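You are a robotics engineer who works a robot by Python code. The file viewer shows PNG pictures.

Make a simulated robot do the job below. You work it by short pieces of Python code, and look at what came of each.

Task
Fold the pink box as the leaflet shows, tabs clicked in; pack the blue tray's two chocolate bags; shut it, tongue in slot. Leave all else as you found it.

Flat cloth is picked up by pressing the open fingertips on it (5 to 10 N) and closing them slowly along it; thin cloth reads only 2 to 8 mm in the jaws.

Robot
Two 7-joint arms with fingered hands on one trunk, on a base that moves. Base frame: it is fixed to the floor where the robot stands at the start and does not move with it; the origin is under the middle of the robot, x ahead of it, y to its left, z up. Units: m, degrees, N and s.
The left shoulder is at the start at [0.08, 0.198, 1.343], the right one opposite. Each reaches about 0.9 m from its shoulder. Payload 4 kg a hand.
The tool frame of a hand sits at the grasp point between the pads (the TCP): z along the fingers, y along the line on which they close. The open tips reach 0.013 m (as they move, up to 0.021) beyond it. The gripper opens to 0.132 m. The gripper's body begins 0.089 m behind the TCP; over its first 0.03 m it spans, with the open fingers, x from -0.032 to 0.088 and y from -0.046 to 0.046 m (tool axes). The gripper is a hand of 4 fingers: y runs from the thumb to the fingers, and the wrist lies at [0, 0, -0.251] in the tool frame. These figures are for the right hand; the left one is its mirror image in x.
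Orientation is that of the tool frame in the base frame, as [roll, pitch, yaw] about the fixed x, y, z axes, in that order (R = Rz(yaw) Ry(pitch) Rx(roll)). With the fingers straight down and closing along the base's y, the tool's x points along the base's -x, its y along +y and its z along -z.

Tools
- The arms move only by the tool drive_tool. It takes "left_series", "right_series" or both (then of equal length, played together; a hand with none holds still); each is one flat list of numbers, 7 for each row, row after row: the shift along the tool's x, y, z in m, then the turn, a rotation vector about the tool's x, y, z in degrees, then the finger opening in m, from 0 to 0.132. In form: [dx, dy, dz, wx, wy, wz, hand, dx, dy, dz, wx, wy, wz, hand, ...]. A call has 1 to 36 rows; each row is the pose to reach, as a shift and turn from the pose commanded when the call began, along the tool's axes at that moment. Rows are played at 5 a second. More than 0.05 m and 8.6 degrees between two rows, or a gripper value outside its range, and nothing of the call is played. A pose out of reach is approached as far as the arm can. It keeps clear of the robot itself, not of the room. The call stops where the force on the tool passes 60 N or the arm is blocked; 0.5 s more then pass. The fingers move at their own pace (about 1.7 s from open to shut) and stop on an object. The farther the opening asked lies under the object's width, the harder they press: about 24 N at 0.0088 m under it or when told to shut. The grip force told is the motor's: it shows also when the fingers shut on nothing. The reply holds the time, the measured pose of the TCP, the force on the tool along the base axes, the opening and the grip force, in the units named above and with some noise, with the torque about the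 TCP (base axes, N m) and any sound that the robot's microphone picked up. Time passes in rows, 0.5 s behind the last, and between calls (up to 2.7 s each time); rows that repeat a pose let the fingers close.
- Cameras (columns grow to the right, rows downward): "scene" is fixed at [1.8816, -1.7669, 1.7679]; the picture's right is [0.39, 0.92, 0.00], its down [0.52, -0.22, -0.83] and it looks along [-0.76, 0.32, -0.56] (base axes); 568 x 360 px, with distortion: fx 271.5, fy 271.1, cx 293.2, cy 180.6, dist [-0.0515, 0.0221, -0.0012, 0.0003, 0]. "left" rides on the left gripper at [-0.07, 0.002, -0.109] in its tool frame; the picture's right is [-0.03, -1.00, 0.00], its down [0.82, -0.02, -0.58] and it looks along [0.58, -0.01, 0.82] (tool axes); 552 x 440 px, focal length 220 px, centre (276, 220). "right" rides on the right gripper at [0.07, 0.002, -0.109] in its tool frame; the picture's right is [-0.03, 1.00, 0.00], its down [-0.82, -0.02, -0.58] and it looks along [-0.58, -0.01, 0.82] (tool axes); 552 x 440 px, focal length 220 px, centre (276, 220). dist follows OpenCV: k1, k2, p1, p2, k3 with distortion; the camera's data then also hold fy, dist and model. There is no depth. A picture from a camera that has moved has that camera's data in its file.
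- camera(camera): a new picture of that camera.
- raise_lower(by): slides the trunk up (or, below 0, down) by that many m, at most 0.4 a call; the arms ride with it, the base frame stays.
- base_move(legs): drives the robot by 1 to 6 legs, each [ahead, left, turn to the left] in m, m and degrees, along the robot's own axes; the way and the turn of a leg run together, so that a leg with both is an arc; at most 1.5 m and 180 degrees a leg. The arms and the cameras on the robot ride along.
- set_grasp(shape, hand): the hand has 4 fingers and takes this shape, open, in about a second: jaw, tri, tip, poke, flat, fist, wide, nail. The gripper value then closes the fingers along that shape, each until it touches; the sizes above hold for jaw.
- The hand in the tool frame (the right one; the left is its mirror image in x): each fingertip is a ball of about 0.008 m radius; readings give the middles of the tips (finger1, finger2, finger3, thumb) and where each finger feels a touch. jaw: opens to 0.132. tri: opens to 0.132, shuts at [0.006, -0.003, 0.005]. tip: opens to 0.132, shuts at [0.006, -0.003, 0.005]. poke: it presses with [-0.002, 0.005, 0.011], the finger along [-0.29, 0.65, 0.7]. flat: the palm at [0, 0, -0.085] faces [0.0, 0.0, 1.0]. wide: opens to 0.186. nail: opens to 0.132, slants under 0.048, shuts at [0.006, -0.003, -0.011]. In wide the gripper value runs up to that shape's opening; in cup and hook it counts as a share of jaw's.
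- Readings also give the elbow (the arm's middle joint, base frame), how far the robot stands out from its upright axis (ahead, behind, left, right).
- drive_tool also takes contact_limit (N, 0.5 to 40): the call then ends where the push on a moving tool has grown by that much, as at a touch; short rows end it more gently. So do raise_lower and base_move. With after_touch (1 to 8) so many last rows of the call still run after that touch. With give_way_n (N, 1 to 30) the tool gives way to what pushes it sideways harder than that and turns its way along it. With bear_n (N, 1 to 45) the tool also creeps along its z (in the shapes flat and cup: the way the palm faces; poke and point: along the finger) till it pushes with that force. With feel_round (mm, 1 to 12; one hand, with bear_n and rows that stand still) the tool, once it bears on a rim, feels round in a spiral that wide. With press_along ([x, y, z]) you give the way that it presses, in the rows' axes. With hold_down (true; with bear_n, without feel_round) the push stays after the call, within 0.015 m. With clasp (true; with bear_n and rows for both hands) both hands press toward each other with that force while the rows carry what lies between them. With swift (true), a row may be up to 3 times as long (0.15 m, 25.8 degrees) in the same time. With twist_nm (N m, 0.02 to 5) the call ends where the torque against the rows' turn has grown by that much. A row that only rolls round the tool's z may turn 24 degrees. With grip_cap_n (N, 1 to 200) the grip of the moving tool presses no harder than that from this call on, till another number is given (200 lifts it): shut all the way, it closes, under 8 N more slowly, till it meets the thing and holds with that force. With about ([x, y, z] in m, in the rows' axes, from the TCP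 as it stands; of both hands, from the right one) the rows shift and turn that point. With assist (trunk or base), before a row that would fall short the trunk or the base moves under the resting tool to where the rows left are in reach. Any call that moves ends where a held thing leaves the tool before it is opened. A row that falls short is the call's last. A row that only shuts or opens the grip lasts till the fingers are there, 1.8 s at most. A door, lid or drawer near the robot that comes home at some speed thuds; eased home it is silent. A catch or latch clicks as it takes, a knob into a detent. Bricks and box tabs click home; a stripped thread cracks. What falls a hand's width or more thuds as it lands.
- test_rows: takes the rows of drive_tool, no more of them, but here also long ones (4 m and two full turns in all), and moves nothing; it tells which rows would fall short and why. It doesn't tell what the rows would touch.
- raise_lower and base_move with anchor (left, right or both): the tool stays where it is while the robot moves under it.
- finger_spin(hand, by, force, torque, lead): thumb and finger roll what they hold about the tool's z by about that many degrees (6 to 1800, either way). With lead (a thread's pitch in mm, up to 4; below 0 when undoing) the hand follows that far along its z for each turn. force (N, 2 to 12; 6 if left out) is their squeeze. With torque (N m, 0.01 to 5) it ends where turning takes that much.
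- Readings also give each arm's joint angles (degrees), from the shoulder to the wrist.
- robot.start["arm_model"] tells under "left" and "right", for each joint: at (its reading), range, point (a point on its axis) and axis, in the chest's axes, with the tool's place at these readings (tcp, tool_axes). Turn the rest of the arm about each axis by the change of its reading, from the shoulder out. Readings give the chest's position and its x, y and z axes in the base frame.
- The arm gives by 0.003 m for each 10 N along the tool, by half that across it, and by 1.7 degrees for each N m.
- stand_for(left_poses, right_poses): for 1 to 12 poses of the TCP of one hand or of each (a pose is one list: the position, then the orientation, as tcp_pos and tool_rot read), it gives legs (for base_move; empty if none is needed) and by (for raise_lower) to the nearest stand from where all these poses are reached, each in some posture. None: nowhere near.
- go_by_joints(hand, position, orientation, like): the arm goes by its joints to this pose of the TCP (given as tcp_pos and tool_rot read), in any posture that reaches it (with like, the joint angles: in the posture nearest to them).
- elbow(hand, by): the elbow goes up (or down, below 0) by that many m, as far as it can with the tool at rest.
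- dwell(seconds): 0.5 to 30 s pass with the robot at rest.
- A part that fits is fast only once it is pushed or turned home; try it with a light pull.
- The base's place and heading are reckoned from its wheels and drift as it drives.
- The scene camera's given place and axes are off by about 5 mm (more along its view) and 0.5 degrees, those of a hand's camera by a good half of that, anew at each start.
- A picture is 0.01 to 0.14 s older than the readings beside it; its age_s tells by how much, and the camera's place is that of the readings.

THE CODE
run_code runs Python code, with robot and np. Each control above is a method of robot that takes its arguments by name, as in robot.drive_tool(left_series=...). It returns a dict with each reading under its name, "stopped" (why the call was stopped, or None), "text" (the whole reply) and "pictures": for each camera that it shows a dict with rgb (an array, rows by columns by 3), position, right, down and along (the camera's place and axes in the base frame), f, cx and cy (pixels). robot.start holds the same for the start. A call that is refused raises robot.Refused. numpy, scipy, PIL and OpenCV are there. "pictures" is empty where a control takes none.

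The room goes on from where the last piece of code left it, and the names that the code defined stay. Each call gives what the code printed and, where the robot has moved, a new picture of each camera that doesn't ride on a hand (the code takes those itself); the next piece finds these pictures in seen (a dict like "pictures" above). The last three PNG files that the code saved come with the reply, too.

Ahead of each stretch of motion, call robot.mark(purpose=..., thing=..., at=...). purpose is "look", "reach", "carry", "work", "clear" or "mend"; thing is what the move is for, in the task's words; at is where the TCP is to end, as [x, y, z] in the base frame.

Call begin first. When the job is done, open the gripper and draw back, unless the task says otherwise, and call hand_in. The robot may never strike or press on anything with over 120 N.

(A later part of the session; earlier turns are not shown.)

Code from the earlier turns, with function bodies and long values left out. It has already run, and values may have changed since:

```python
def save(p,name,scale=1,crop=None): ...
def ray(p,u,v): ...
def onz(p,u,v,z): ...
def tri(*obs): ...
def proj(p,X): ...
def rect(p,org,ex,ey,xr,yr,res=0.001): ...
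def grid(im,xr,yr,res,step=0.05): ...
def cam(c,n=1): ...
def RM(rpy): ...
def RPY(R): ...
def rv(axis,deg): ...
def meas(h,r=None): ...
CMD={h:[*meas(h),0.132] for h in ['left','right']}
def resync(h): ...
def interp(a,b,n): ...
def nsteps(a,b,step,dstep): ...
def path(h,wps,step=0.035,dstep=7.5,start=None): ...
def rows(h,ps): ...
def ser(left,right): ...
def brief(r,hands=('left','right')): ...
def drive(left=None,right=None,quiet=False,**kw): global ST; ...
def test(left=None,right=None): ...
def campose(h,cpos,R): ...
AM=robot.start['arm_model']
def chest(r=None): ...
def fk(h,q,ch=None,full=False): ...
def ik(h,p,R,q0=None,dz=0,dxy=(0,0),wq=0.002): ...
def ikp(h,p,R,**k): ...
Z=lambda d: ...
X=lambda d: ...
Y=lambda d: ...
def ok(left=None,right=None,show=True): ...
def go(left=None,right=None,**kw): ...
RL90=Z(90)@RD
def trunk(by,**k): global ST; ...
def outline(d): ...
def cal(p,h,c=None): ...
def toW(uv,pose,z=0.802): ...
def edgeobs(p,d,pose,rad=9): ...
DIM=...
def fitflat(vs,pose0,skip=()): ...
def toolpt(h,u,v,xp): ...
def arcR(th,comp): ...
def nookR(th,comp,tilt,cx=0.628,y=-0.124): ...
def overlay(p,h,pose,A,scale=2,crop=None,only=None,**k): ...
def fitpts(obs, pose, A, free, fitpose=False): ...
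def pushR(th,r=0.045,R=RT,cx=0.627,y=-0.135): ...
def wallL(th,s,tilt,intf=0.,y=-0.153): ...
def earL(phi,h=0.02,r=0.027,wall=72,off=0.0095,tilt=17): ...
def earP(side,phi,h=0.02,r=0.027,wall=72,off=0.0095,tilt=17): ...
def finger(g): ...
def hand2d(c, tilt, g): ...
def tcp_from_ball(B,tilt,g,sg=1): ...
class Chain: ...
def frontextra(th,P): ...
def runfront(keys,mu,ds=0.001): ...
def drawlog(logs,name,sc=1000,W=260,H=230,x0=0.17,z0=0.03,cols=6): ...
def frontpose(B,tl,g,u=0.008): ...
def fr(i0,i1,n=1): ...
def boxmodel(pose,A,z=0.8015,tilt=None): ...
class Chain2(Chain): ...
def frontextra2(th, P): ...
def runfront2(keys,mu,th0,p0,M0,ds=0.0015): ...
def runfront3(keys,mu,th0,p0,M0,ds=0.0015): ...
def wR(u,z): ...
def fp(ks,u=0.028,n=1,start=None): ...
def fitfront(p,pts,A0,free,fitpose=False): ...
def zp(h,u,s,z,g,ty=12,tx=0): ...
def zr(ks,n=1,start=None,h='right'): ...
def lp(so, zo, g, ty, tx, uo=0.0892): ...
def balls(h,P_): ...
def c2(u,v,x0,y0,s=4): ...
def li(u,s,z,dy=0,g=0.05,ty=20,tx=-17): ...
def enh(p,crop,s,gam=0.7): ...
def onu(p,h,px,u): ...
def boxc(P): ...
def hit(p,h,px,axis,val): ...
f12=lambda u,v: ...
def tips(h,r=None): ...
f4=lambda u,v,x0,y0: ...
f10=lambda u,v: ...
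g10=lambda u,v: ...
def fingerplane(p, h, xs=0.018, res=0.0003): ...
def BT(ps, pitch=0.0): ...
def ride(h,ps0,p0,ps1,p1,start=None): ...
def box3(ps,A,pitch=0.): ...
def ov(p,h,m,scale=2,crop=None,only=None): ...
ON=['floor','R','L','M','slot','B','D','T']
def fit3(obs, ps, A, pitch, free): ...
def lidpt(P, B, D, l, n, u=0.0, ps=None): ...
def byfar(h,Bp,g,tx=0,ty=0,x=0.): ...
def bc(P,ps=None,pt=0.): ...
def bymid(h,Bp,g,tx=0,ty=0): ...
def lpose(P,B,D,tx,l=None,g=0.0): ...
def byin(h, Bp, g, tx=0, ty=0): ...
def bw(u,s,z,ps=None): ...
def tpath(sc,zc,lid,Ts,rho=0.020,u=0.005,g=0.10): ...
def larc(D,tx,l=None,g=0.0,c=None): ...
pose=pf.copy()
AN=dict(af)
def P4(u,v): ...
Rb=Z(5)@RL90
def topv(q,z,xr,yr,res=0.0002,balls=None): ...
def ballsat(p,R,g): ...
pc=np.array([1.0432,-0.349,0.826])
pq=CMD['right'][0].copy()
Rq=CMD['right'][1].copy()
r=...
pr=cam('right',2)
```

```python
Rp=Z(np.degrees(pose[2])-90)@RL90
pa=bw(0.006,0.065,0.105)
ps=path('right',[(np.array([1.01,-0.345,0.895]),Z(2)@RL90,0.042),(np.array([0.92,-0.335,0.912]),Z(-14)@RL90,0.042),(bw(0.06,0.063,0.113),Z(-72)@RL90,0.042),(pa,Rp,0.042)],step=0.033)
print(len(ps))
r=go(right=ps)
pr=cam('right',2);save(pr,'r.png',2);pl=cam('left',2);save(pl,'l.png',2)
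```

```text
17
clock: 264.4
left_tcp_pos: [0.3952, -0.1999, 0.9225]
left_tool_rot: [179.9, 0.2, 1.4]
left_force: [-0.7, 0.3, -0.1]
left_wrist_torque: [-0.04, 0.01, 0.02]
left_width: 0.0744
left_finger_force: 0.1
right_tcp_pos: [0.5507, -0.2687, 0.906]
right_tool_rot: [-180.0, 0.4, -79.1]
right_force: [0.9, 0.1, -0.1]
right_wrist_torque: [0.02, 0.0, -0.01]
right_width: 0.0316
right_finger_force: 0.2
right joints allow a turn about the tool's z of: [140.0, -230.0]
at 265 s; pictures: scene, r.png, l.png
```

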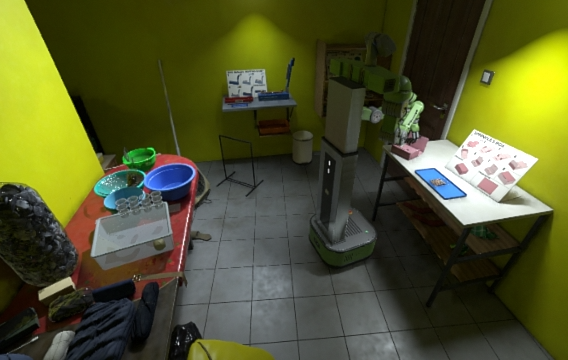

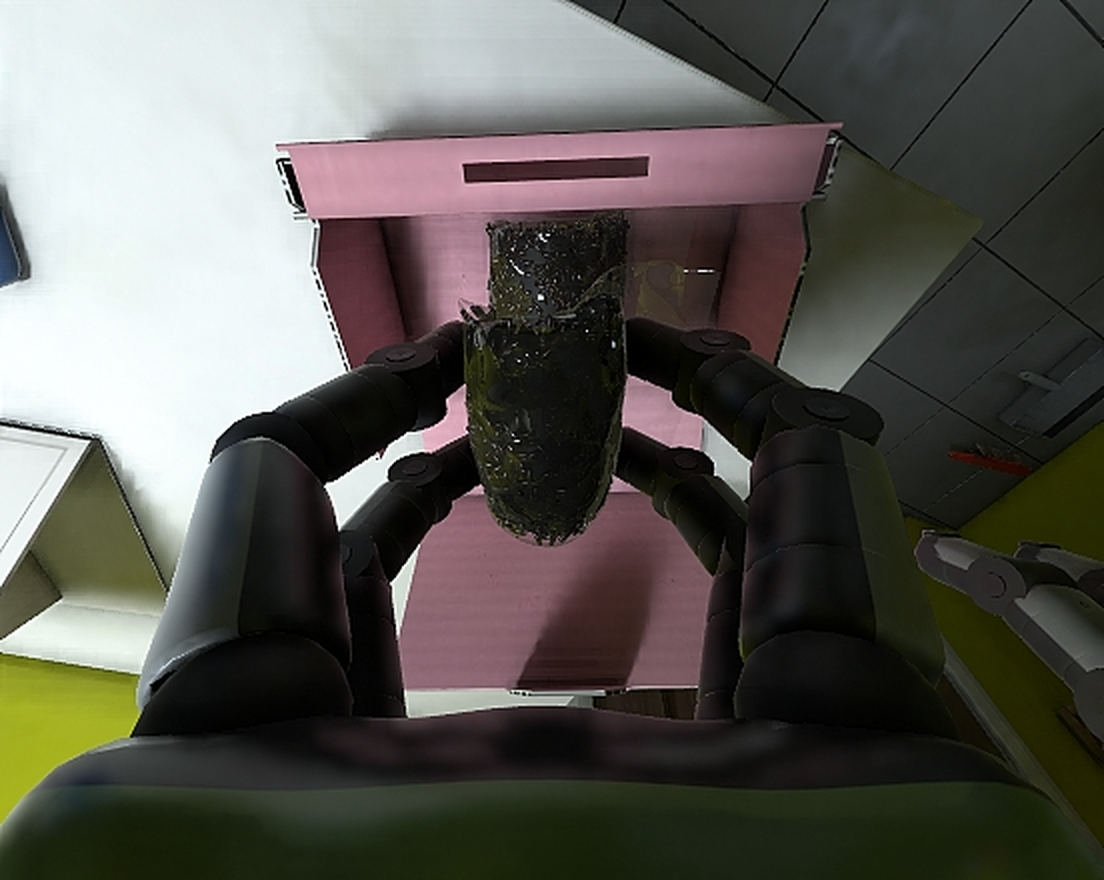

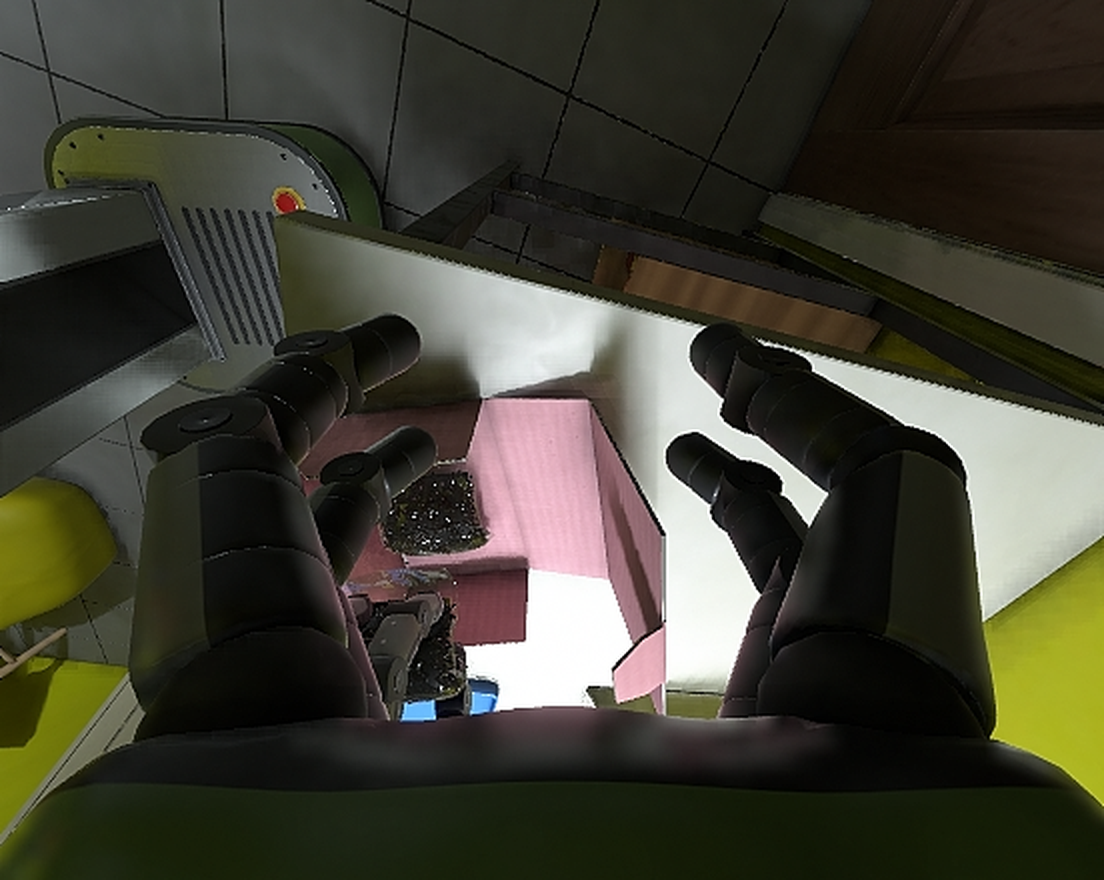

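```python
r=go(right=path('right',[(bw(0.005,0.065,0.052),Rp,0.042,3)]),quiet=True);print(bc(meas('right')[0]),r['right_force'])
r=go(right=path('right',[(bw(0.005,0.065,0.028),Rp,0.042,8)]),contact_limit=2.5);print(bc(meas('right')[0]))
pr=cam('right',2);save(pr,'r.png',2);pl=cam('left',2);enh(pl,(160,190,300,340),6,0.6).save('l.png')
```

```text
[0.0057 0.0666 0.0517] [0.5, 0.0, -0.8]
resync right
clock: 268.4
left_tcp_pos: [0.3954, -0.1997, 0.9226]
left_tool_rot: [179.9, 0.2, 1.4]
left_force: [-0.2, 0.3, 0.1]
left_wrist_torque: [0.03, 0.0, 0.0]
left_width: 0.0744
left_finger_force: 0.0
right_tcp_pos: [0.5514, -0.27, 0.8364]
right_tool_rot: [-180.0, 0.4, -79.1]
right_force: [0.4, 0.5, 1.1]
right_wrist_torque: [0.01, 0.02, -0.02]
right_width: 0.0316
right_finger_force: 0.9
right joints allow a turn about the tool's z of: [130.0, -240.0]
stopped in row 7 (right hand): the force on the tool changed by as much as was asked; the commanded pose now lies on the row's line, as far along as the tool got
[0.0045 0.0651 0.0354]
at 269 s; pictures: scene, r.png, l.png
```

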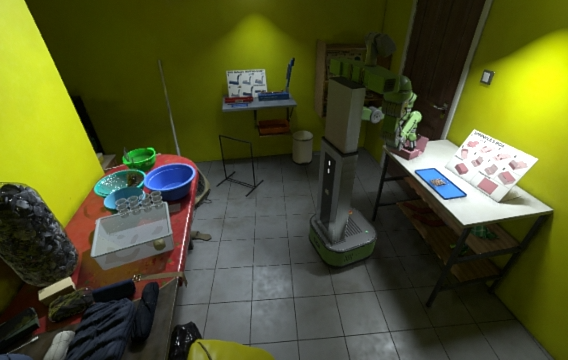

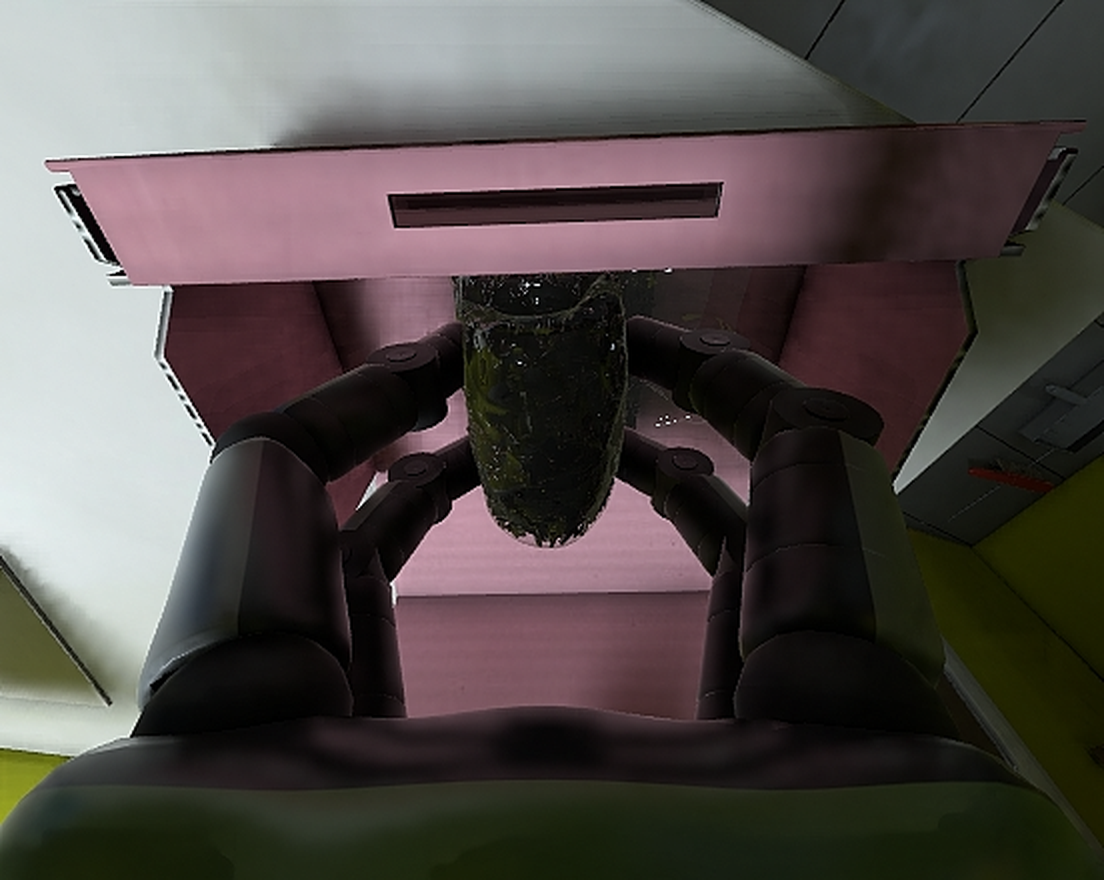

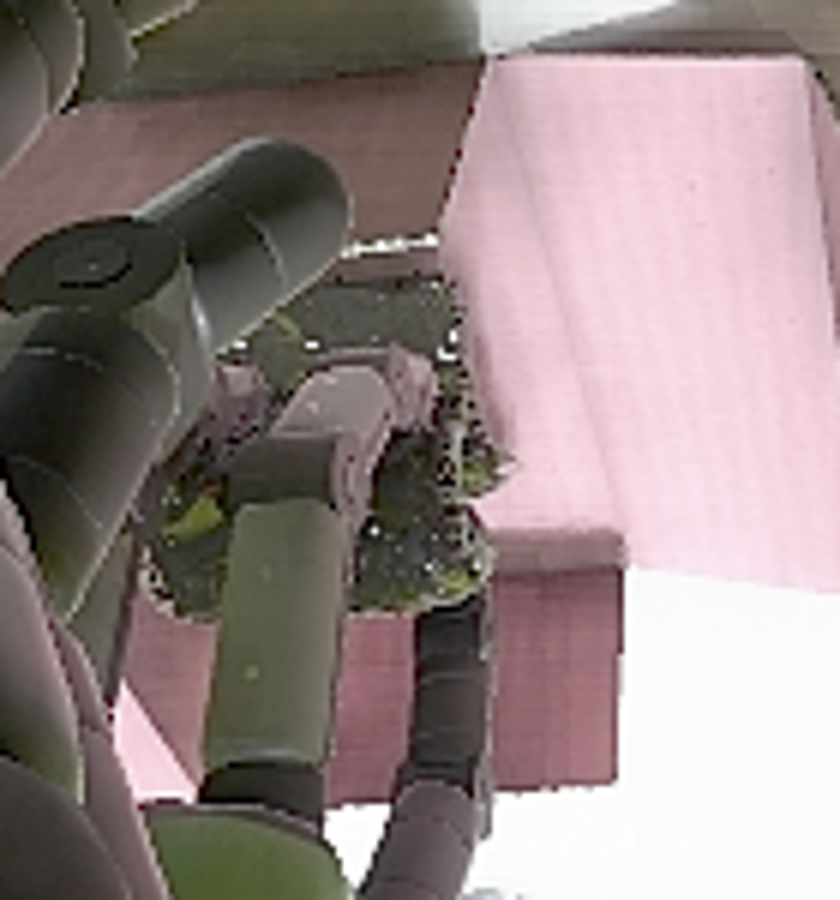

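```python
p0=CMD['right'][0].copy()
robot.mark(purpose='clear',thing='second chocolate bag',at=[float(p0[0]),float(p0[1]),0.90])
ps=path('right',[(p0-[0,0,0.004],None,0.082,4),(p0+[0,0,0.004],None,0.082,2)])
r=go(right=ps)
pr=cam('right',2);save(pr,'r.png',2);pl=cam('left',2);enh(pl,(160,190,300,340),6,0.6).save('l.png')
```

```text
clock: 270.1
left_tcp_pos: [0.3954, -0.2, 0.9227]
left_tool_rot: [179.9, 0.2, 1.4]
left_force: [0.7, -0.4, 0.1]
left_wrist_torque: [0.02, 0.0, -0.01]
left_width: 0.0744
left_finger_force: 0.1
right_tcp_pos: [0.5513, -0.2689, 0.8419]
right_tool_rot: [-179.9, 0.4, -79.1]
right_force: [0.4, 0.6, 0.0]
right_wrist_torque: [-0.03, -0.01, 0.01]
right_width: 0.081
right_finger_force: 0.0
right joints allow a turn about the tool's z of: [130.0, -240.0]
at 270 s; pictures: scene, r.png, l.png
```

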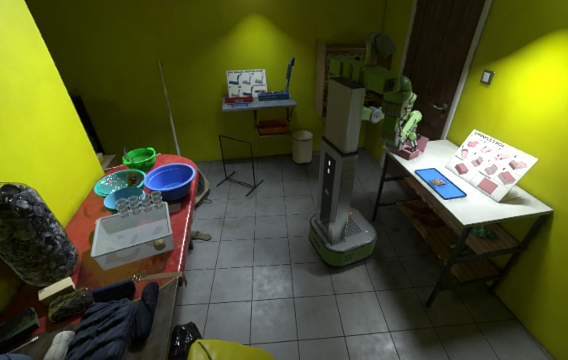

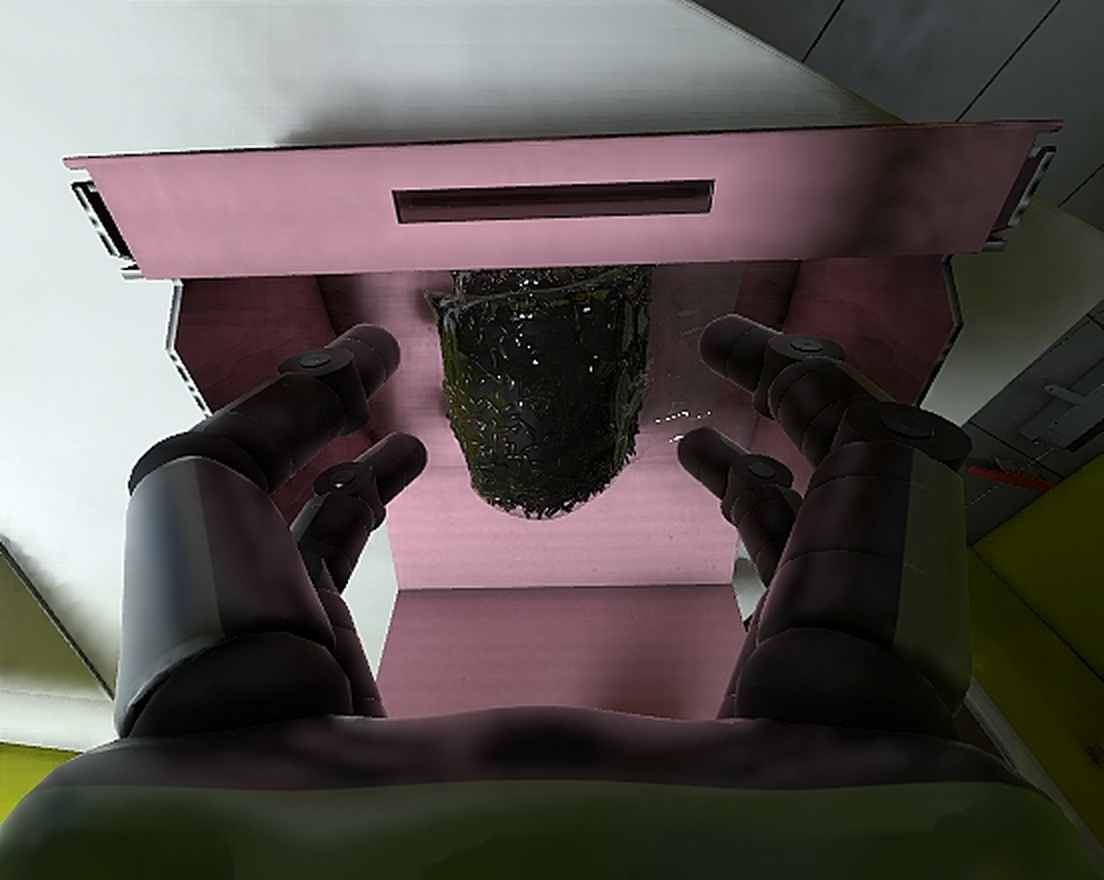

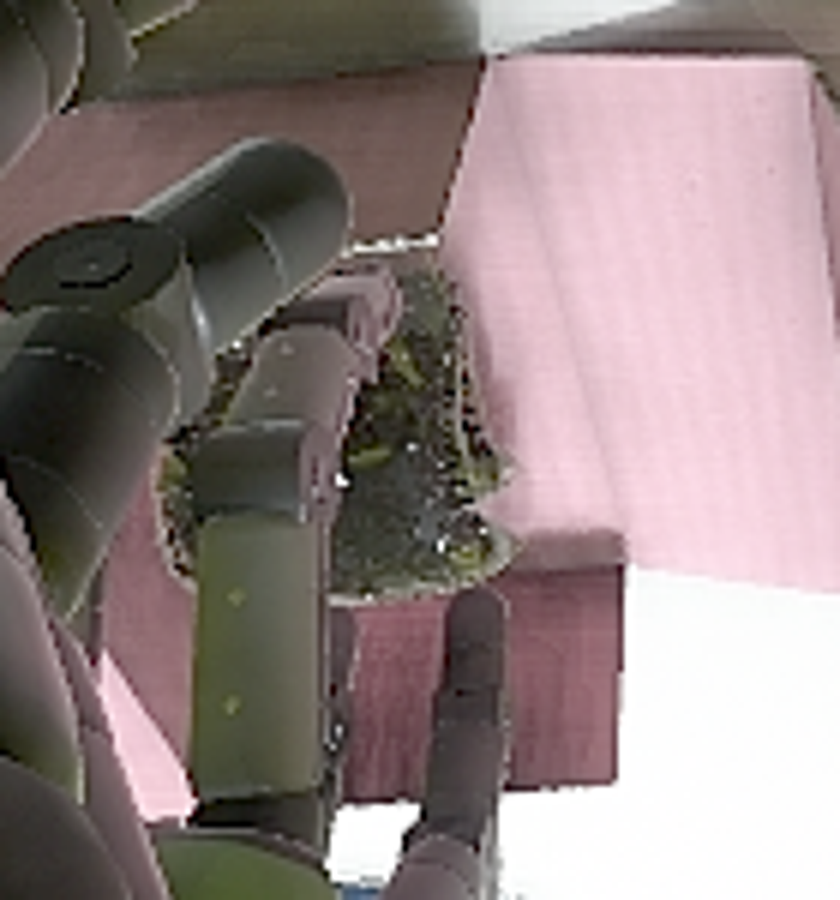

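```python
for s in (0.092,0.096,0.100): print(np.round(hit(pr,'right',(270,259.5),1,s),4))
for u in (0.0,0.005,0.01): print(np.round(hit(pl,'left',(160+470/6,190+512/6),0,u),4))
print(np.round(hit(pl,'left',(160+515/6,190+545/6),0,0.03),4))
```

```text
[0.0079 0.092  0.0542]
[0.0081 0.096  0.0503]
[0.0083 0.1    0.0464]
[0.     0.0967 0.0483]
[0.005  0.0949 0.0438]
[0.01   0.093  0.0393]
[0.03   0.0978 0.0326]
at 270 s; pictures: none, as the robot has not moved
```

```python
print(AM['left']['range'],AM['right']['range'])
def lid2(B,L,l,n):
    b,d=np.radians([B,L]);return np.array([DIM['D']+DIM['Hb']*np.cos(b)+l*np.cos(d)+n*np.sin(d),DIM['Hb']*np.sin(b)+l*np.sin(d)-n*np.cos(d)])
def tip2(B,L,T=73.4):
    t=np.radians(L+T);return lid2(B,L,DIM['Ld'],0)+DIM['T']*np.array([np.cos(t),np.sin(t)])
def two(near,far,ps=None,u=0.,ty=0.):
    # left hand pose from the near and far ball centres (s,z)
    near=np.array(near);far=np.array(far);d=near-far;a=np.degrees(np.arctan2(d[1],-d[0]));g=np.linalg.norm(d)-0.016
    pp=pose if ps is None else ps
    R=Z(np.degrees(pp[2]))@X(-a)@RL90
    mid=(near+far)/2
    return bw(u,mid[0],mid[1],pp)-R@np.array([0,0,0.005]),R,g,a
def wall2(B,h,n):
    b=np.radians(B);return np.array([DIM['D']+h*np.cos(b)+n*np.sin(b),h*np.sin(b)-n*np.cos(b)])
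for pp in (pose,np.array([0.5485,-0.255,0.10]),np.array([0.5485,-0.26,0.0]),np.array([0.545,-0.25,0.19])):
  print(pp)
  for B,L in ((65,158),(77,165),(90,180)):
    p_,R_,g_,a_=two(lid2(B,L,0.085,0.0095),wall2(B,0.058,0.0095),pp)
    print(B,L,'tilt %.1f g %.3f'%(a_,g_),R_[:,2].round(2),tip2(B,L).round(4))
    for dz in (0,0.07,0.13): ikp('left',p_,R_,dz=dz)
```

```text
[[-107.0, 107.0], [-66.0, 124.0], [-26.0, 95.0], [2.0, 147.0], [-164.0, 164.0], [-164.0, 164.0], [-172.0, 172.0]] [[-107.0, 107.0], [-66.0, 124.0], [-26.0, 95.0], [2.0, 147.0], [-164.0, 164.0], [-164.0, 164.0], [-172.0, 172.0]]
[ 0.5485 -0.279   0.1901]
65 158 tilt 31.6 g 0.080 [ 0.1  -0.52 -0.85] [0.0231 0.076 ]
left [ 0.539 -0.228  0.879] [-14.  47.  22.  17. 130. 153. -37.] err 0.000 0.0 margin 11 j6
left [ 0.539 -0.228  0.879] [-14.  66. -12.  19. 149. 126. -20.] err 0.002 0.7 margin 14 j3
left [ 0.539 -0.228  0.879] [-14.  61. -12.  19. 156. 113. -14.] err 0.012 4.4 margin 8 j5
77 165 tilt 24.1 g 0.080 [ 0.08 -0.4  -0.91] [0.0091 0.0659]
left [ 0.541 -0.242  0.88 ] [-16.  28.  47.  18. 129. 151. -33.] err 0.000 0.0 margin 13 j6
left [ 0.541 -0.242  0.88 ] [-16.  33.  25.  30. 137. 140. -25.] err 0.000 0.0 margin 24 j6
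left [ 0.541 -0.242  0.88 ] [-16.  46.  -1.  33. 148. 123. -16.] err 0.000 0.0 margin 16 j5
90 180 tilt 9.3 g 0.080 [ 0.03 -0.16 -0.99] [-0.0021  0.0367]
left [ 0.545 -0.26   0.872] [-20.   3.  68.  30. 132. 139. -21.] err 0.000 0.0 margin 25 j6
left [ 0.545 -0.26   0.872] [-20.   7.  47.  41. 137. 131. -16.] err 0.000 0.0 margin 27 j5
left [ 0.545 -0.26   0.872] [-20.  22.   9.  63. 140. 127. -13.] err 0.000 0.0 margin 24 j5
[ 0.5485 -0.255   0.1   ]
65 158 tilt 31.6 g 0.080 [ 0.05 -0.52 -0.85] [0.0231 0.076 ]
left [ 0.543 -0.203  0.879] [-15.  73. -12.  19. 139. 138. -31.] err 0.003 1.1 margin 14 j3
left [ 0.543 -0.203  0.879] [-15.  67. -12.  19. 148. 123. -22.] err 0.012 4.5 margin 14 j3
left [ 0.543 -0.203  0.879] [-15.  62. -12.  19. 155. 111. -16.] err 0.022 8.0 margin 9 j5
77 165 tilt 24.1 g 0.080 [ 0.04 -0.41 -0.91] [0.0091 0.0659]
left [ 0.545 -0.218  0.88 ] [-17.  40.  31.  20. 128. 149. -37.] err 0.000 0.0 margin 15 j6
left [ 0.545 -0.218  0.88 ] [-17.  51.   2.  31. 139. 135. -27.] err 0.000 0.0 margin 25 j5
left [ 0.545 -0.218  0.88 ] [-17.  62. -12.  19. 154. 108. -14.] err 0.006 2.0 margin 10 j5
90 180 tilt 9.3 g 0.080 [ 0.02 -0.16 -0.99] [-0.0021  0.0367]
left [ 0.547 -0.235  0.872] [-20.  12.  60.  28. 132. 138. -26.] err 0.000 0.0 margin 26 j6
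left [ 0.547 -0.235  0.872] [-20.  16.  38.  41. 137. 130. -21.] err 0.000 0.0 margin 27 j5
left [ 0.547 -0.235  0.872] [-20.  29.   6.  56. 142. 122. -16.] err 0.000 0.0 margin 22 j5
[ 0.5485 -0.26    0.    ]
65 158 tilt 31.6 g 0.080 [-0.   -0.52 -0.85] [0.0231 0.076 ]
left [ 0.548 -0.208  0.879] [-17.  73. -12.  19. 136. 139. -36.] err 0.003 1.2 margin 14 j3
left [ 0.548 -0.208  0.879] [-17.  67. -12.  19. 146. 124. -27.] err 0.013 4.6 margin 14 j3
left [ 0.548 -0.208  0.879] [-17.  62. -12.  19. 152. 112. -21.] err 0.023 8.2 margin 12 j5
77 165 tilt 24.1 g 0.080 [-0.   -0.41 -0.91] [0.0091 0.0659]
left [ 0.548 -0.223  0.88 ] [-18.  40.  32.  19. 126. 150. -42.] err 0.000 0.0 margin 14 j6
left [ 0.548 -0.223  0.88 ] [-18.  50.   3.  31. 137. 135. -32.] err 0.000 0.0 margin 27 j5
left [ 0.548 -0.223  0.88 ] [-18.  62. -12.  19. 152. 109. -19.] err 0.006 2.0 margin 12 j5
90 180 tilt 9.3 g 0.080 [-0.   -0.16 -0.99] [-0.0021  0.0367]
left [ 0.548 -0.24   0.872] [-21.  11.  61.  28. 130. 139. -31.] err 0.000 0.0 margin 25 j6
left [ 0.548 -0.24   0.872] [-21.  15.  40.  40. 136. 130. -26.] err 0.000 0.0 margin 28 j5
left [ 0.548 -0.24   0.872] [-21.  28.   7.  56. 140. 123. -22.] err 0.000 0.0 margin 24 j5
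[ 0.545 -0.25   0.19 ]
65 158 tilt 31.6 g 0.080 [ 0.1  -0.52 -0.85] [0.0231 0.076 ]
left [ 0.535 -0.199  0.879] [-13.  73. -12.  19. 141. 137. -27.] err 0.002 0.8 margin 14 j3
left [ 0.535 -0.199  0.879] [-13.  67. -12.  19. 150. 122. -19.] err 0.012 4.2 margin 14 j5
left [ 0.535 -0.199  0.879] [-13.  62. -12.  19. 157. 110. -13.] err 0.022 7.8 margin 7 j5
77 165 tilt 24.1 g 0.080 [ 0.08 -0.4  -0.91] [0.0091 0.0659]
left [ 0.538 -0.213  0.88 ] [-15.  39.  31.  21. 130. 149. -33.] err 0.000 0.0 margin 15 j6
left [ 0.538 -0.213  0.88 ] [-15.  50.   2.  32. 141. 134. -23.] err 0.000 0.0 margin 23 j5
left [ 0.538 -0.213  0.88 ] [-15.  62. -12.  19. 156. 108. -11.] err 0.005 1.8 margin 8 j5
90 180 tilt 9.3 g 0.080 [ 0.03 -0.16 -0.99] [-0.0021  0.0367]
left [ 0.541 -0.231  0.872] [-19.  12.  59.  29. 132. 138. -22.] err 0.000 0.0 margin 26 j6
left [ 0.541 -0.231  0.872] [-19.  17.  36.  43. 137. 130. -17.] err 0.000 0.0 margin 27 j5
left [ 0.541 -0.231  0.872] [-19.  29.   5.  56. 143. 122. -12.] err 0.000 0.0 margin 21 j5
at 270 s; pictures: none, as the robot has not moved
```

```python
def nearp(near,a,g,u=0.,ps=None):
    pp=pose if ps is None else ps
    R=Z(np.degrees(pp[2]))@X(-a)@RL90
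    return bw(u,near[0],near[1],pp)-R@np.array([0,g/2+0.008,0.005]),R,g
def stopp(s,z,tilt,g=0.10,u=0.,ps=None):
    # right hand: inner finger row's ball centres at (s,z)
    pp=pose if ps is None else ps
    R=Z(np.degrees(pp[2]))@X(tilt)@Z(-90)@RL90
    return bw(u,s,z,pp)-R@np.array([-0.018,0,0.005]),R,g
for dz in (0,0.04):
    print('dz',dz)
    for near,a,g in (((0.232,0.097),-8,0.05),((0.232,0.097),0,0.05),((0.18,0.097),5,0.07),((0.14,0.097),15,0.07),((0.10,0.097),24,0.07),((0.075,0.095),28,0.07)):
        p_,R_,g_=nearp(near,a,g);ikp('left',p_,R_,dz=dz)
    for t in (10,15,25):
        p_,R_,g_=stopp(-0.0095,0.046,t);print(R_[:,2].round(2),bc(p_).round(3));ikp('right',p_,R_,dz=dz)
print(bc(meas('left')[0]))
```

```text
dz 0
left [ 0.509 -0.076  0.908] [-15.  47.   9.  50. 134. 122. -17.] err 0.000 0.0 margin 30 j5
left [ 0.509 -0.075  0.903] [-13.  60.   1.  35. 140. 119. -16.] err 0.000 0.0 margin 24 j5
left [ 0.517 -0.116  0.899] [-14.  49.  14.  37. 134. 131. -23.] err 0.000 0.0 margin 30 j5
left [ 0.525 -0.155  0.892] [-14.  49.  18.  29. 133. 139. -27.] err 0.000 0.0 margin 25 j6
left [ 0.533 -0.196  0.885] [-14.  47.  22.  22. 131. 147. -33.] err 0.000 0.0 margin 17 j6
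left [ 0.537 -0.222  0.88 ] [-15.  43.  28.  18. 130. 151. -35.] err 0.000 0.0 margin 13 j6
[-0.03  0.17 -0.98] [-0.    -0.028  0.048]
right [ 0.565 -0.362  0.849] [-35. -29.  59.  82. 129. 129.  67.] err 0.000 0.0 margin 35 j5
[-0.05  0.25 -0.97] [ 0.    -0.028  0.046]
right [ 0.565 -0.362  0.847] [-37. -26.  46.  95. 128. 127.  69.] err 0.000 0.0 margin 36 j5
[-0.08  0.42 -0.91] [ 0.    -0.028  0.043]
right [ 0.565 -0.362  0.844] [-41. -21.  25. 113. 129. 116.  78.] err 0.000 0.0 margin 34 j4
dz 0.04
left [ 0.509 -0.076  0.908] [-15.  47.   5.  48. 139. 113. -12.] err 0.000 0.0 margin 25 j5
left [ 0.509 -0.075  0.903] [-13.  64.  -4.  28. 146. 107. -10.] err 0.000 0.0 margin 18 j5
left [ 0.517 -0.116  0.899] [-14.  53.   3.  39. 139. 123. -18.] err 0.000 0.0 margin 25 j5
left [ 0.525 -0.155  0.892] [-14.  54.   2.  34. 139. 131. -22.] err 0.000 0.0 margin 25 j5
left [ 0.533 -0.196  0.885] [-14.  53.   4.  29. 137. 139. -27.] err 0.000 0.0 margin 25 j6
left [ 0.537 -0.222  0.88 ] [-15.  48.  12.  26. 135. 144. -30.] err 0.000 0.0 margin 20 j6
[-0.03  0.17 -0.98] [-0.    -0.028  0.048]
right [ 0.565 -0.362  0.849] [-35. -20.  40.  91. 131. 126.  69.] err 0.000 0.0 margin 33 j5
[-0.05  0.25 -0.97] [ 0.    -0.028  0.046]
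right [ 0.565 -0.362  0.847] [-37. -15.  23. 105. 131. 123.  72.] err 0.000 0.0 margin 33 j5
[-0.08  0.42 -0.91] [ 0.    -0.028  0.043]
right [ 0.565 -0.362  0.844] [-41. -17.  14. 113. 134. 107.  84.] err 0.000 0.0 margin 30 j5
[-0.1354  0.1633  0.1217]
at 270 s; pictures: none, as the robot has not moved
```

```python
robot.mark(purpose='reach',thing='pink box: front wall as a stop, lid from behind',at=[float(v) for v in stopp(-0.009,0.046,15)[0]])
Rl=Z(np.degrees(pose[2]))@RL90
pr_=path('right',[(bw(0.005,0.064,0.075),Rp,0.082,2),(bw(0.004,0.05,0.092),Rp,0.085,1),(*stopp(0.005,0.088,8,0.095),2),(*stopp(-0.020,0.078,13,0.10),1),(*stopp(-0.024,0.060,15),1),(*stopp(-0.020,0.048,15),1),(*stopp(-0.014,0.046,15),1)])
pl_=path('left',[(bw(-0.137,0.235,0.118),Z(7)@RL90,0.06,2),(bw(-0.122,0.272,0.114),X(4)@Rl,0.05,1),(bw(-0.085,0.283,0.110),Z(np.degrees(pose[2]))@X(4)@RL90,0.05,1),(bw(-0.01,0.283,0.106),Z(np.degrees(pose[2]))@X(4)@RL90,0.05,3),(*nearp((0.246,0.097),-3,0.05),2)])
print(len(pr_),len(pl_))
for a in pl_: print(bc(a[0]).round(3))
test(pl_,pr_)
```

```text
9 9
[-0.137  0.201  0.122]
[-0.137  0.235  0.118]
[-0.122  0.272  0.114]
[-0.085  0.283  0.11 ]
[-0.06   0.283  0.109]
[-0.035  0.283  0.107]
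[-0.01   0.283  0.106]
[-0.005  0.281  0.105]
[-0.     0.279  0.104]
every row is in reach
left fingertips at the last pose, as now bent (base frame): [[0.5, -0.111, 0.895], [0.536, -0.104, 0.895], [0.519, -0.016, 0.899], [0.483, -0.023, 0.9]]
right fingertips at the last pose, as now bent (base frame): [[0.519, -0.392, 0.837], [0.513, -0.357, 0.847], [0.61, -0.339, 0.847], [0.616, -0.373, 0.838]]
at 270 s; pictures: scene
```

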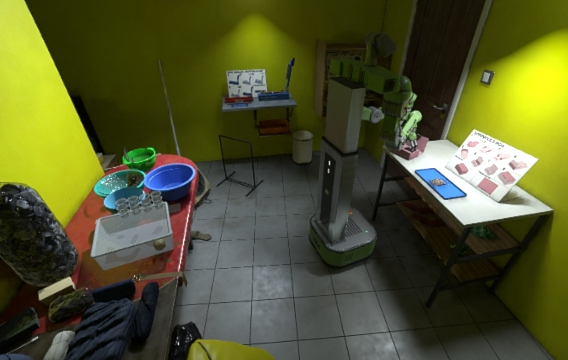

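```python
r=go(pl_,pr_)
print(tips('right'),tips('left'))
pr=cam('right',2);pl=cam('left',2);m=box3(pose,AN)
ov(pr,'right',m,2,only=ON).save('r.png');ov(pl,'left',m,2,only=ON).save('l.png')
```

```text
clock: 273.2
left_tcp_pos: [0.51, -0.0636, 0.9011]
left_tool_rot: [-176.8, 0.2, 11.0]
left_force: [-0.6, -0.3, 0.2]
left_wrist_torque: [0.0, -0.01, -0.01]
left_width: 0.0505
left_finger_force: 0.0
right_tcp_pos: [0.5641, -0.3665, 0.8473]
right_tool_rot: [-179.7, 14.7, -79.0]
right_force: [0.1, -0.5, -0.1]
right_wrist_torque: [0.01, 0.01, -0.05]
right_width: 0.0963
right_finger_force: 0.0
left joints allow a turn about the tool's z of: [160.0, -180.0]
right joints allow a turn about the tool's z of: [110.0, -250.0]
[[-0.0574 -0.0477  0.0372]
 [-0.0586 -0.0139  0.0451]
 [ 0.0564 -0.0129  0.0457]
 [ 0.0566 -0.0482  0.0369]] [[-0.0155  0.2435  0.0932]
 [ 0.0212  0.2434  0.0928]
 [ 0.0196  0.3089  0.0968]
 [-0.0156  0.3084  0.0969]]
at 273 s; pictures: scene, r.png, l.png
```

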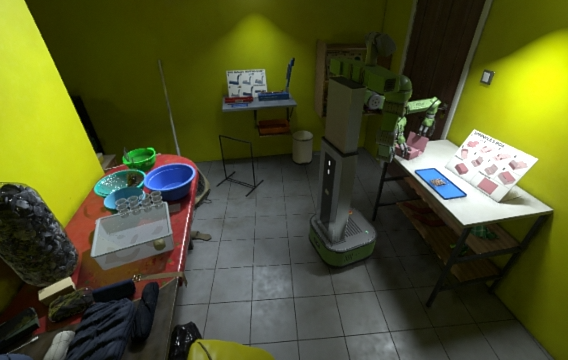

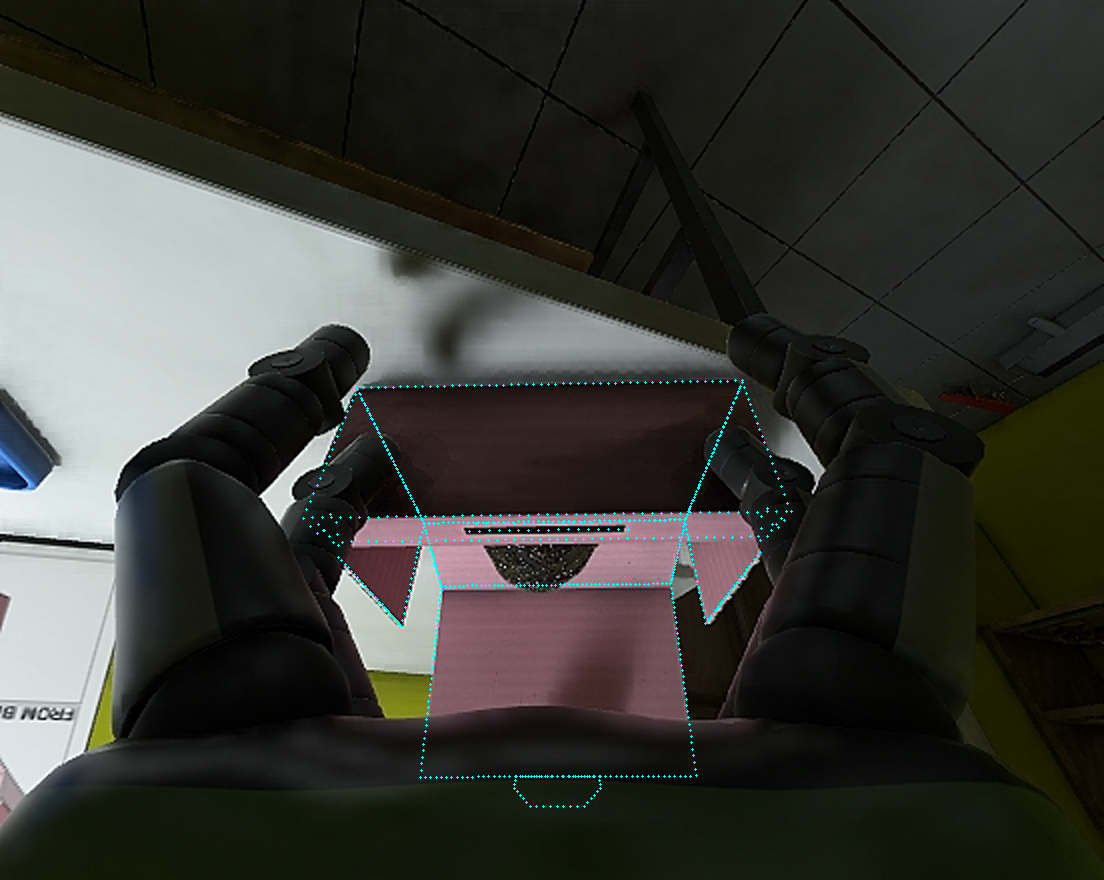

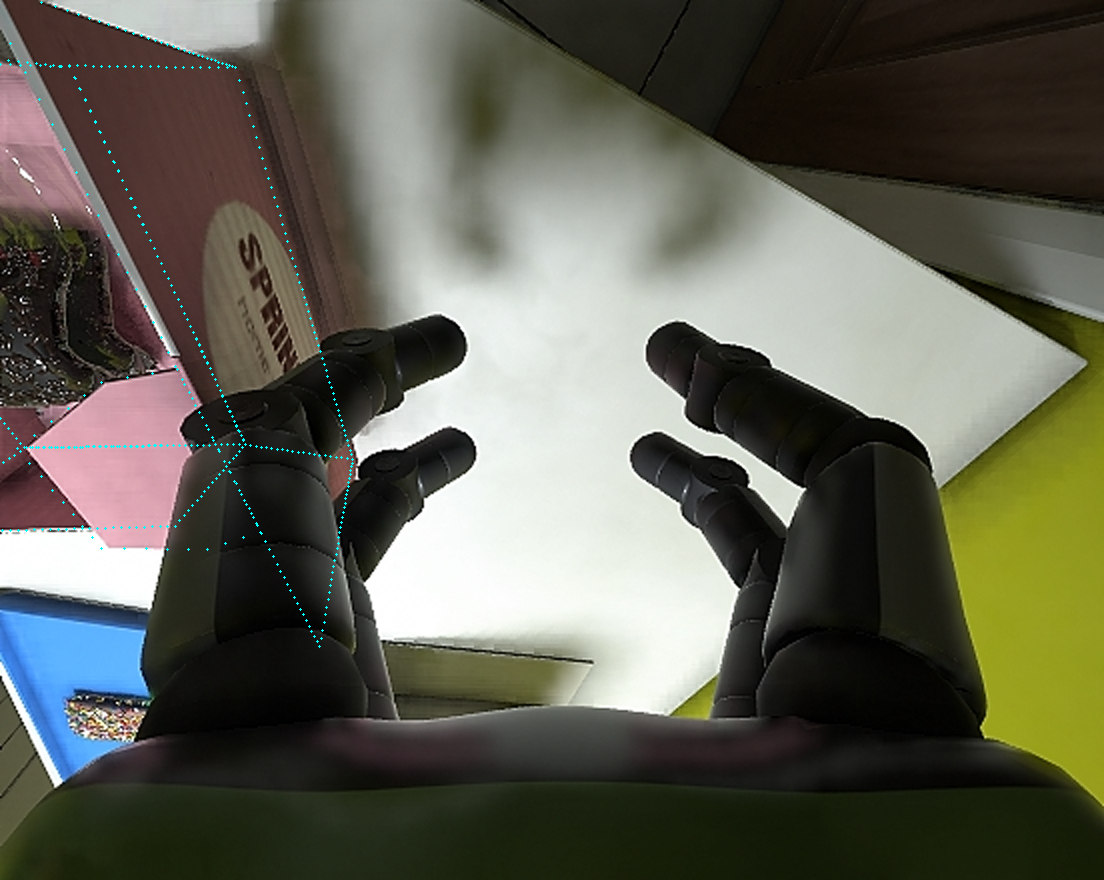

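```python
resync('left');resync('right')
rs=stopp(-0.003,0.046,15,0.0963)
pose0=pose.copy()
pose=np.array([*(pose[:2]+0.006*np.array([-np.sin(pose[2]),np.cos(pose[2])])),pose[2]])
pl_=path('left',[(*nearp((0.21,0.092),0,0.055),2),(*nearp((0.175,0.092),7,0.065),3),(*nearp((0.14,0.094),15,0.07),3),(*nearp((0.11,0.097),22,0.07),3)])
pr_=path('right',[(rs[0],rs[1],CMD['right'][2],3)]);pr_+= [pr_[-1]]*(len(pl_)-3)
robot.mark(purpose='work',thing='lid and back wall of the pink box',at=[float(v) for v in pl_[-1][0]])
r=go(pl_,pr_)
print(tips('right'),tips('left'))
pr=cam('right',2);pl=cam('left',2)
A=dict(AN,B=45,D=88);m=box3(pose,A)
ov(pr,'right',m,2,only=ON).save('r.png');ov(pl,'left',m,2,only=ON).save('l.png')
```

```text
clock: 275.9
left_tcp_pos: [0.5294, -0.1795, 0.8876]
left_tool_rot: [157.8, 0.1, 11.1]
left_force: [-0.8, -0.2, -0.5]
left_wrist_torque: [-0.03, -0.03, -0.04]
left_width: 0.0688
left_finger_force: 0.0
left_touch: [-, [0.0188, 0.0432, 0.0143], -, -]
right_tcp_pos: [0.5626, -0.3563, 0.8458]
right_tool_rot: [179.8, 14.9, -79.2]
right_force: [0.4, -0.7, -0.6]
right_wrist_torque: [0.04, -0.01, 0.01]
right_width: 0.0963
right_finger_force: 0.0
left joints allow a turn about the tool's z of: [150.0, -210.0]
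right joints allow a turn about the tool's z of: [110.0, -250.0]
[[-0.057  -0.0433  0.0361]
 [-0.0582 -0.0095  0.0442]
 [ 0.0568 -0.0087  0.0438]
 [ 0.057  -0.044   0.0348]] [[-0.018   0.111   0.0981]
 [ 0.0187  0.1114  0.098 ]
 [ 0.0178  0.189   0.0654]
 [-0.0183  0.1901  0.0662]]
at 276 s; pictures: scene, r.png, l.png
```

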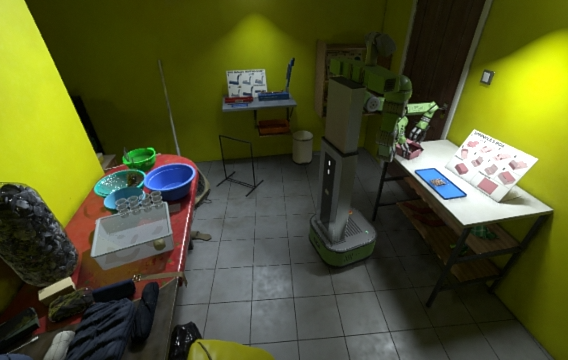

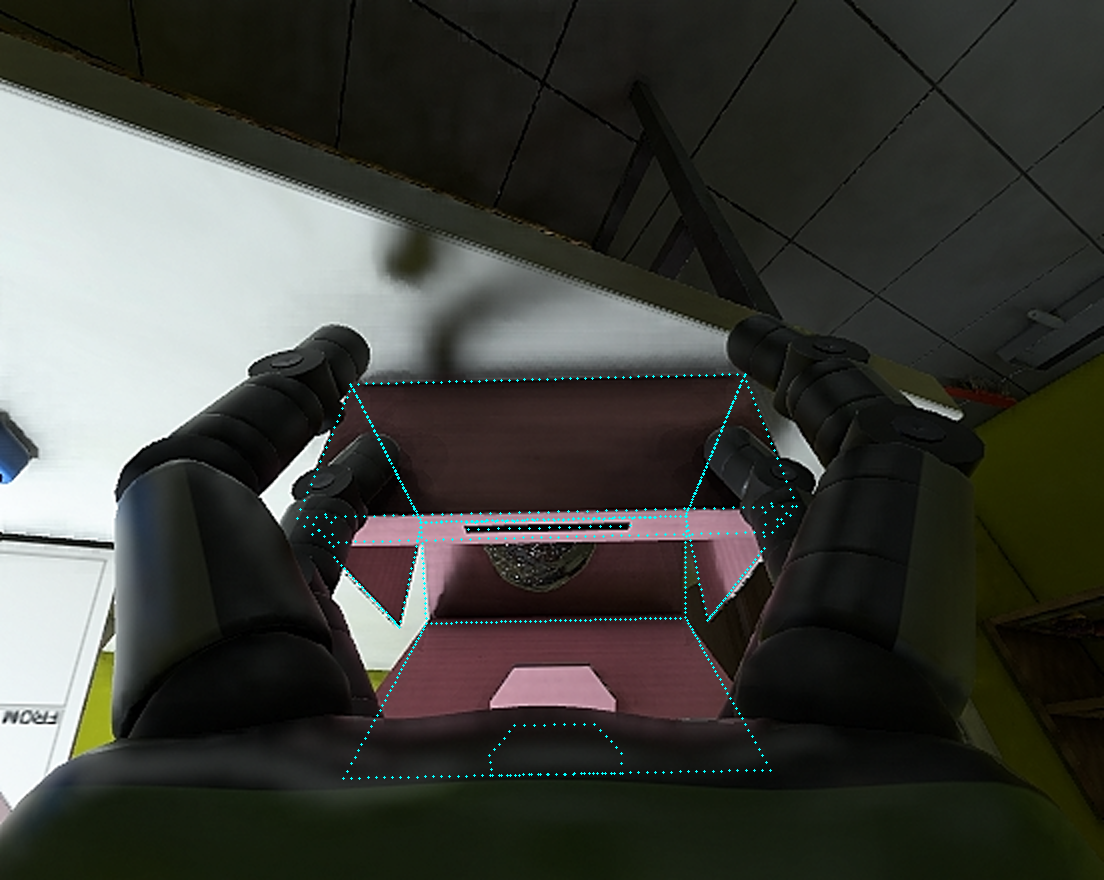

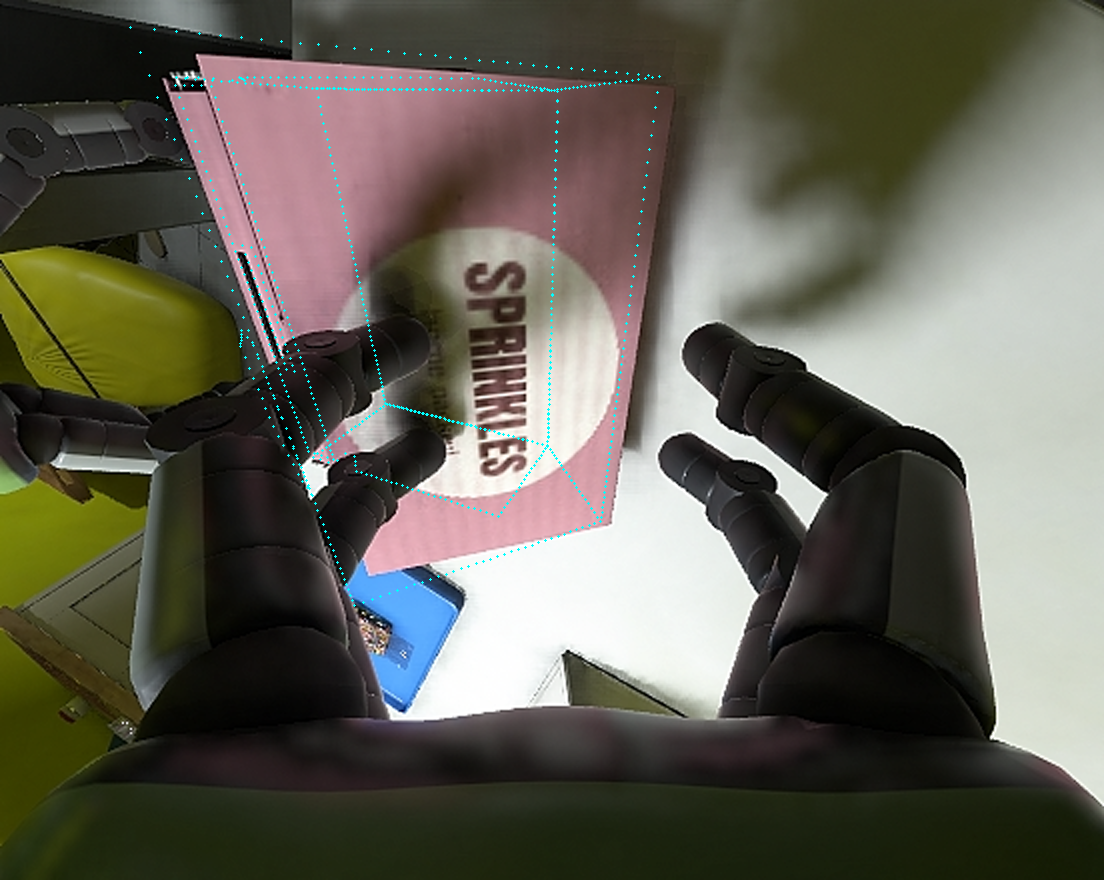

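```python
enh(pr,(160,230,400,370),5,0.7).save('r.png')
obs=[(pl,'left','D',0,673,87),(pl,'left','D',1,611,522),(pl,'left','D',3,197,54),(pl,'left','D',2,369,575),(pl,'left','F',3,164,79),
     (pr,'right','D',1,429,622),(pr,'right','D',0,686,618),(pr,'right','T',4,590,667),(pr,'right','T',3,514,668),(pr,'right','floor',1,352,385),(pr,'right','floor',0,745,376)]
p_,A,pt=fit3(obs,pose,dict(AN,B=42,D=100),0.,['B','D','T','x','y','yaw','pitch'])
print(bc(bw(0,0,0,p_)),A['B']+A['D'],tip2(A['B'],A['B']+A['D'],A['T']))
```

```text
[ 0.5488 -0.2734  0.1898] pitch 1.7 {'B': 36.2, 'D': 103.8, 'T': 70.1} res [[2.4, -1.4], [0.1, 0.3], [-1.3, -1.4], [-0.6, -1.5], [1.7, -0.6], [-1.4, -0.4], [-2.7, -1.1], [-1.0, -0.2], [-1.4, 0.1], [-2.6, -1.0], [-1.6, -1.5]]
[ 0.0013 -0.0005  0.    ] 140.0257300230701 [0.0581 0.0925]
at 276 s; pictures: r.png
```

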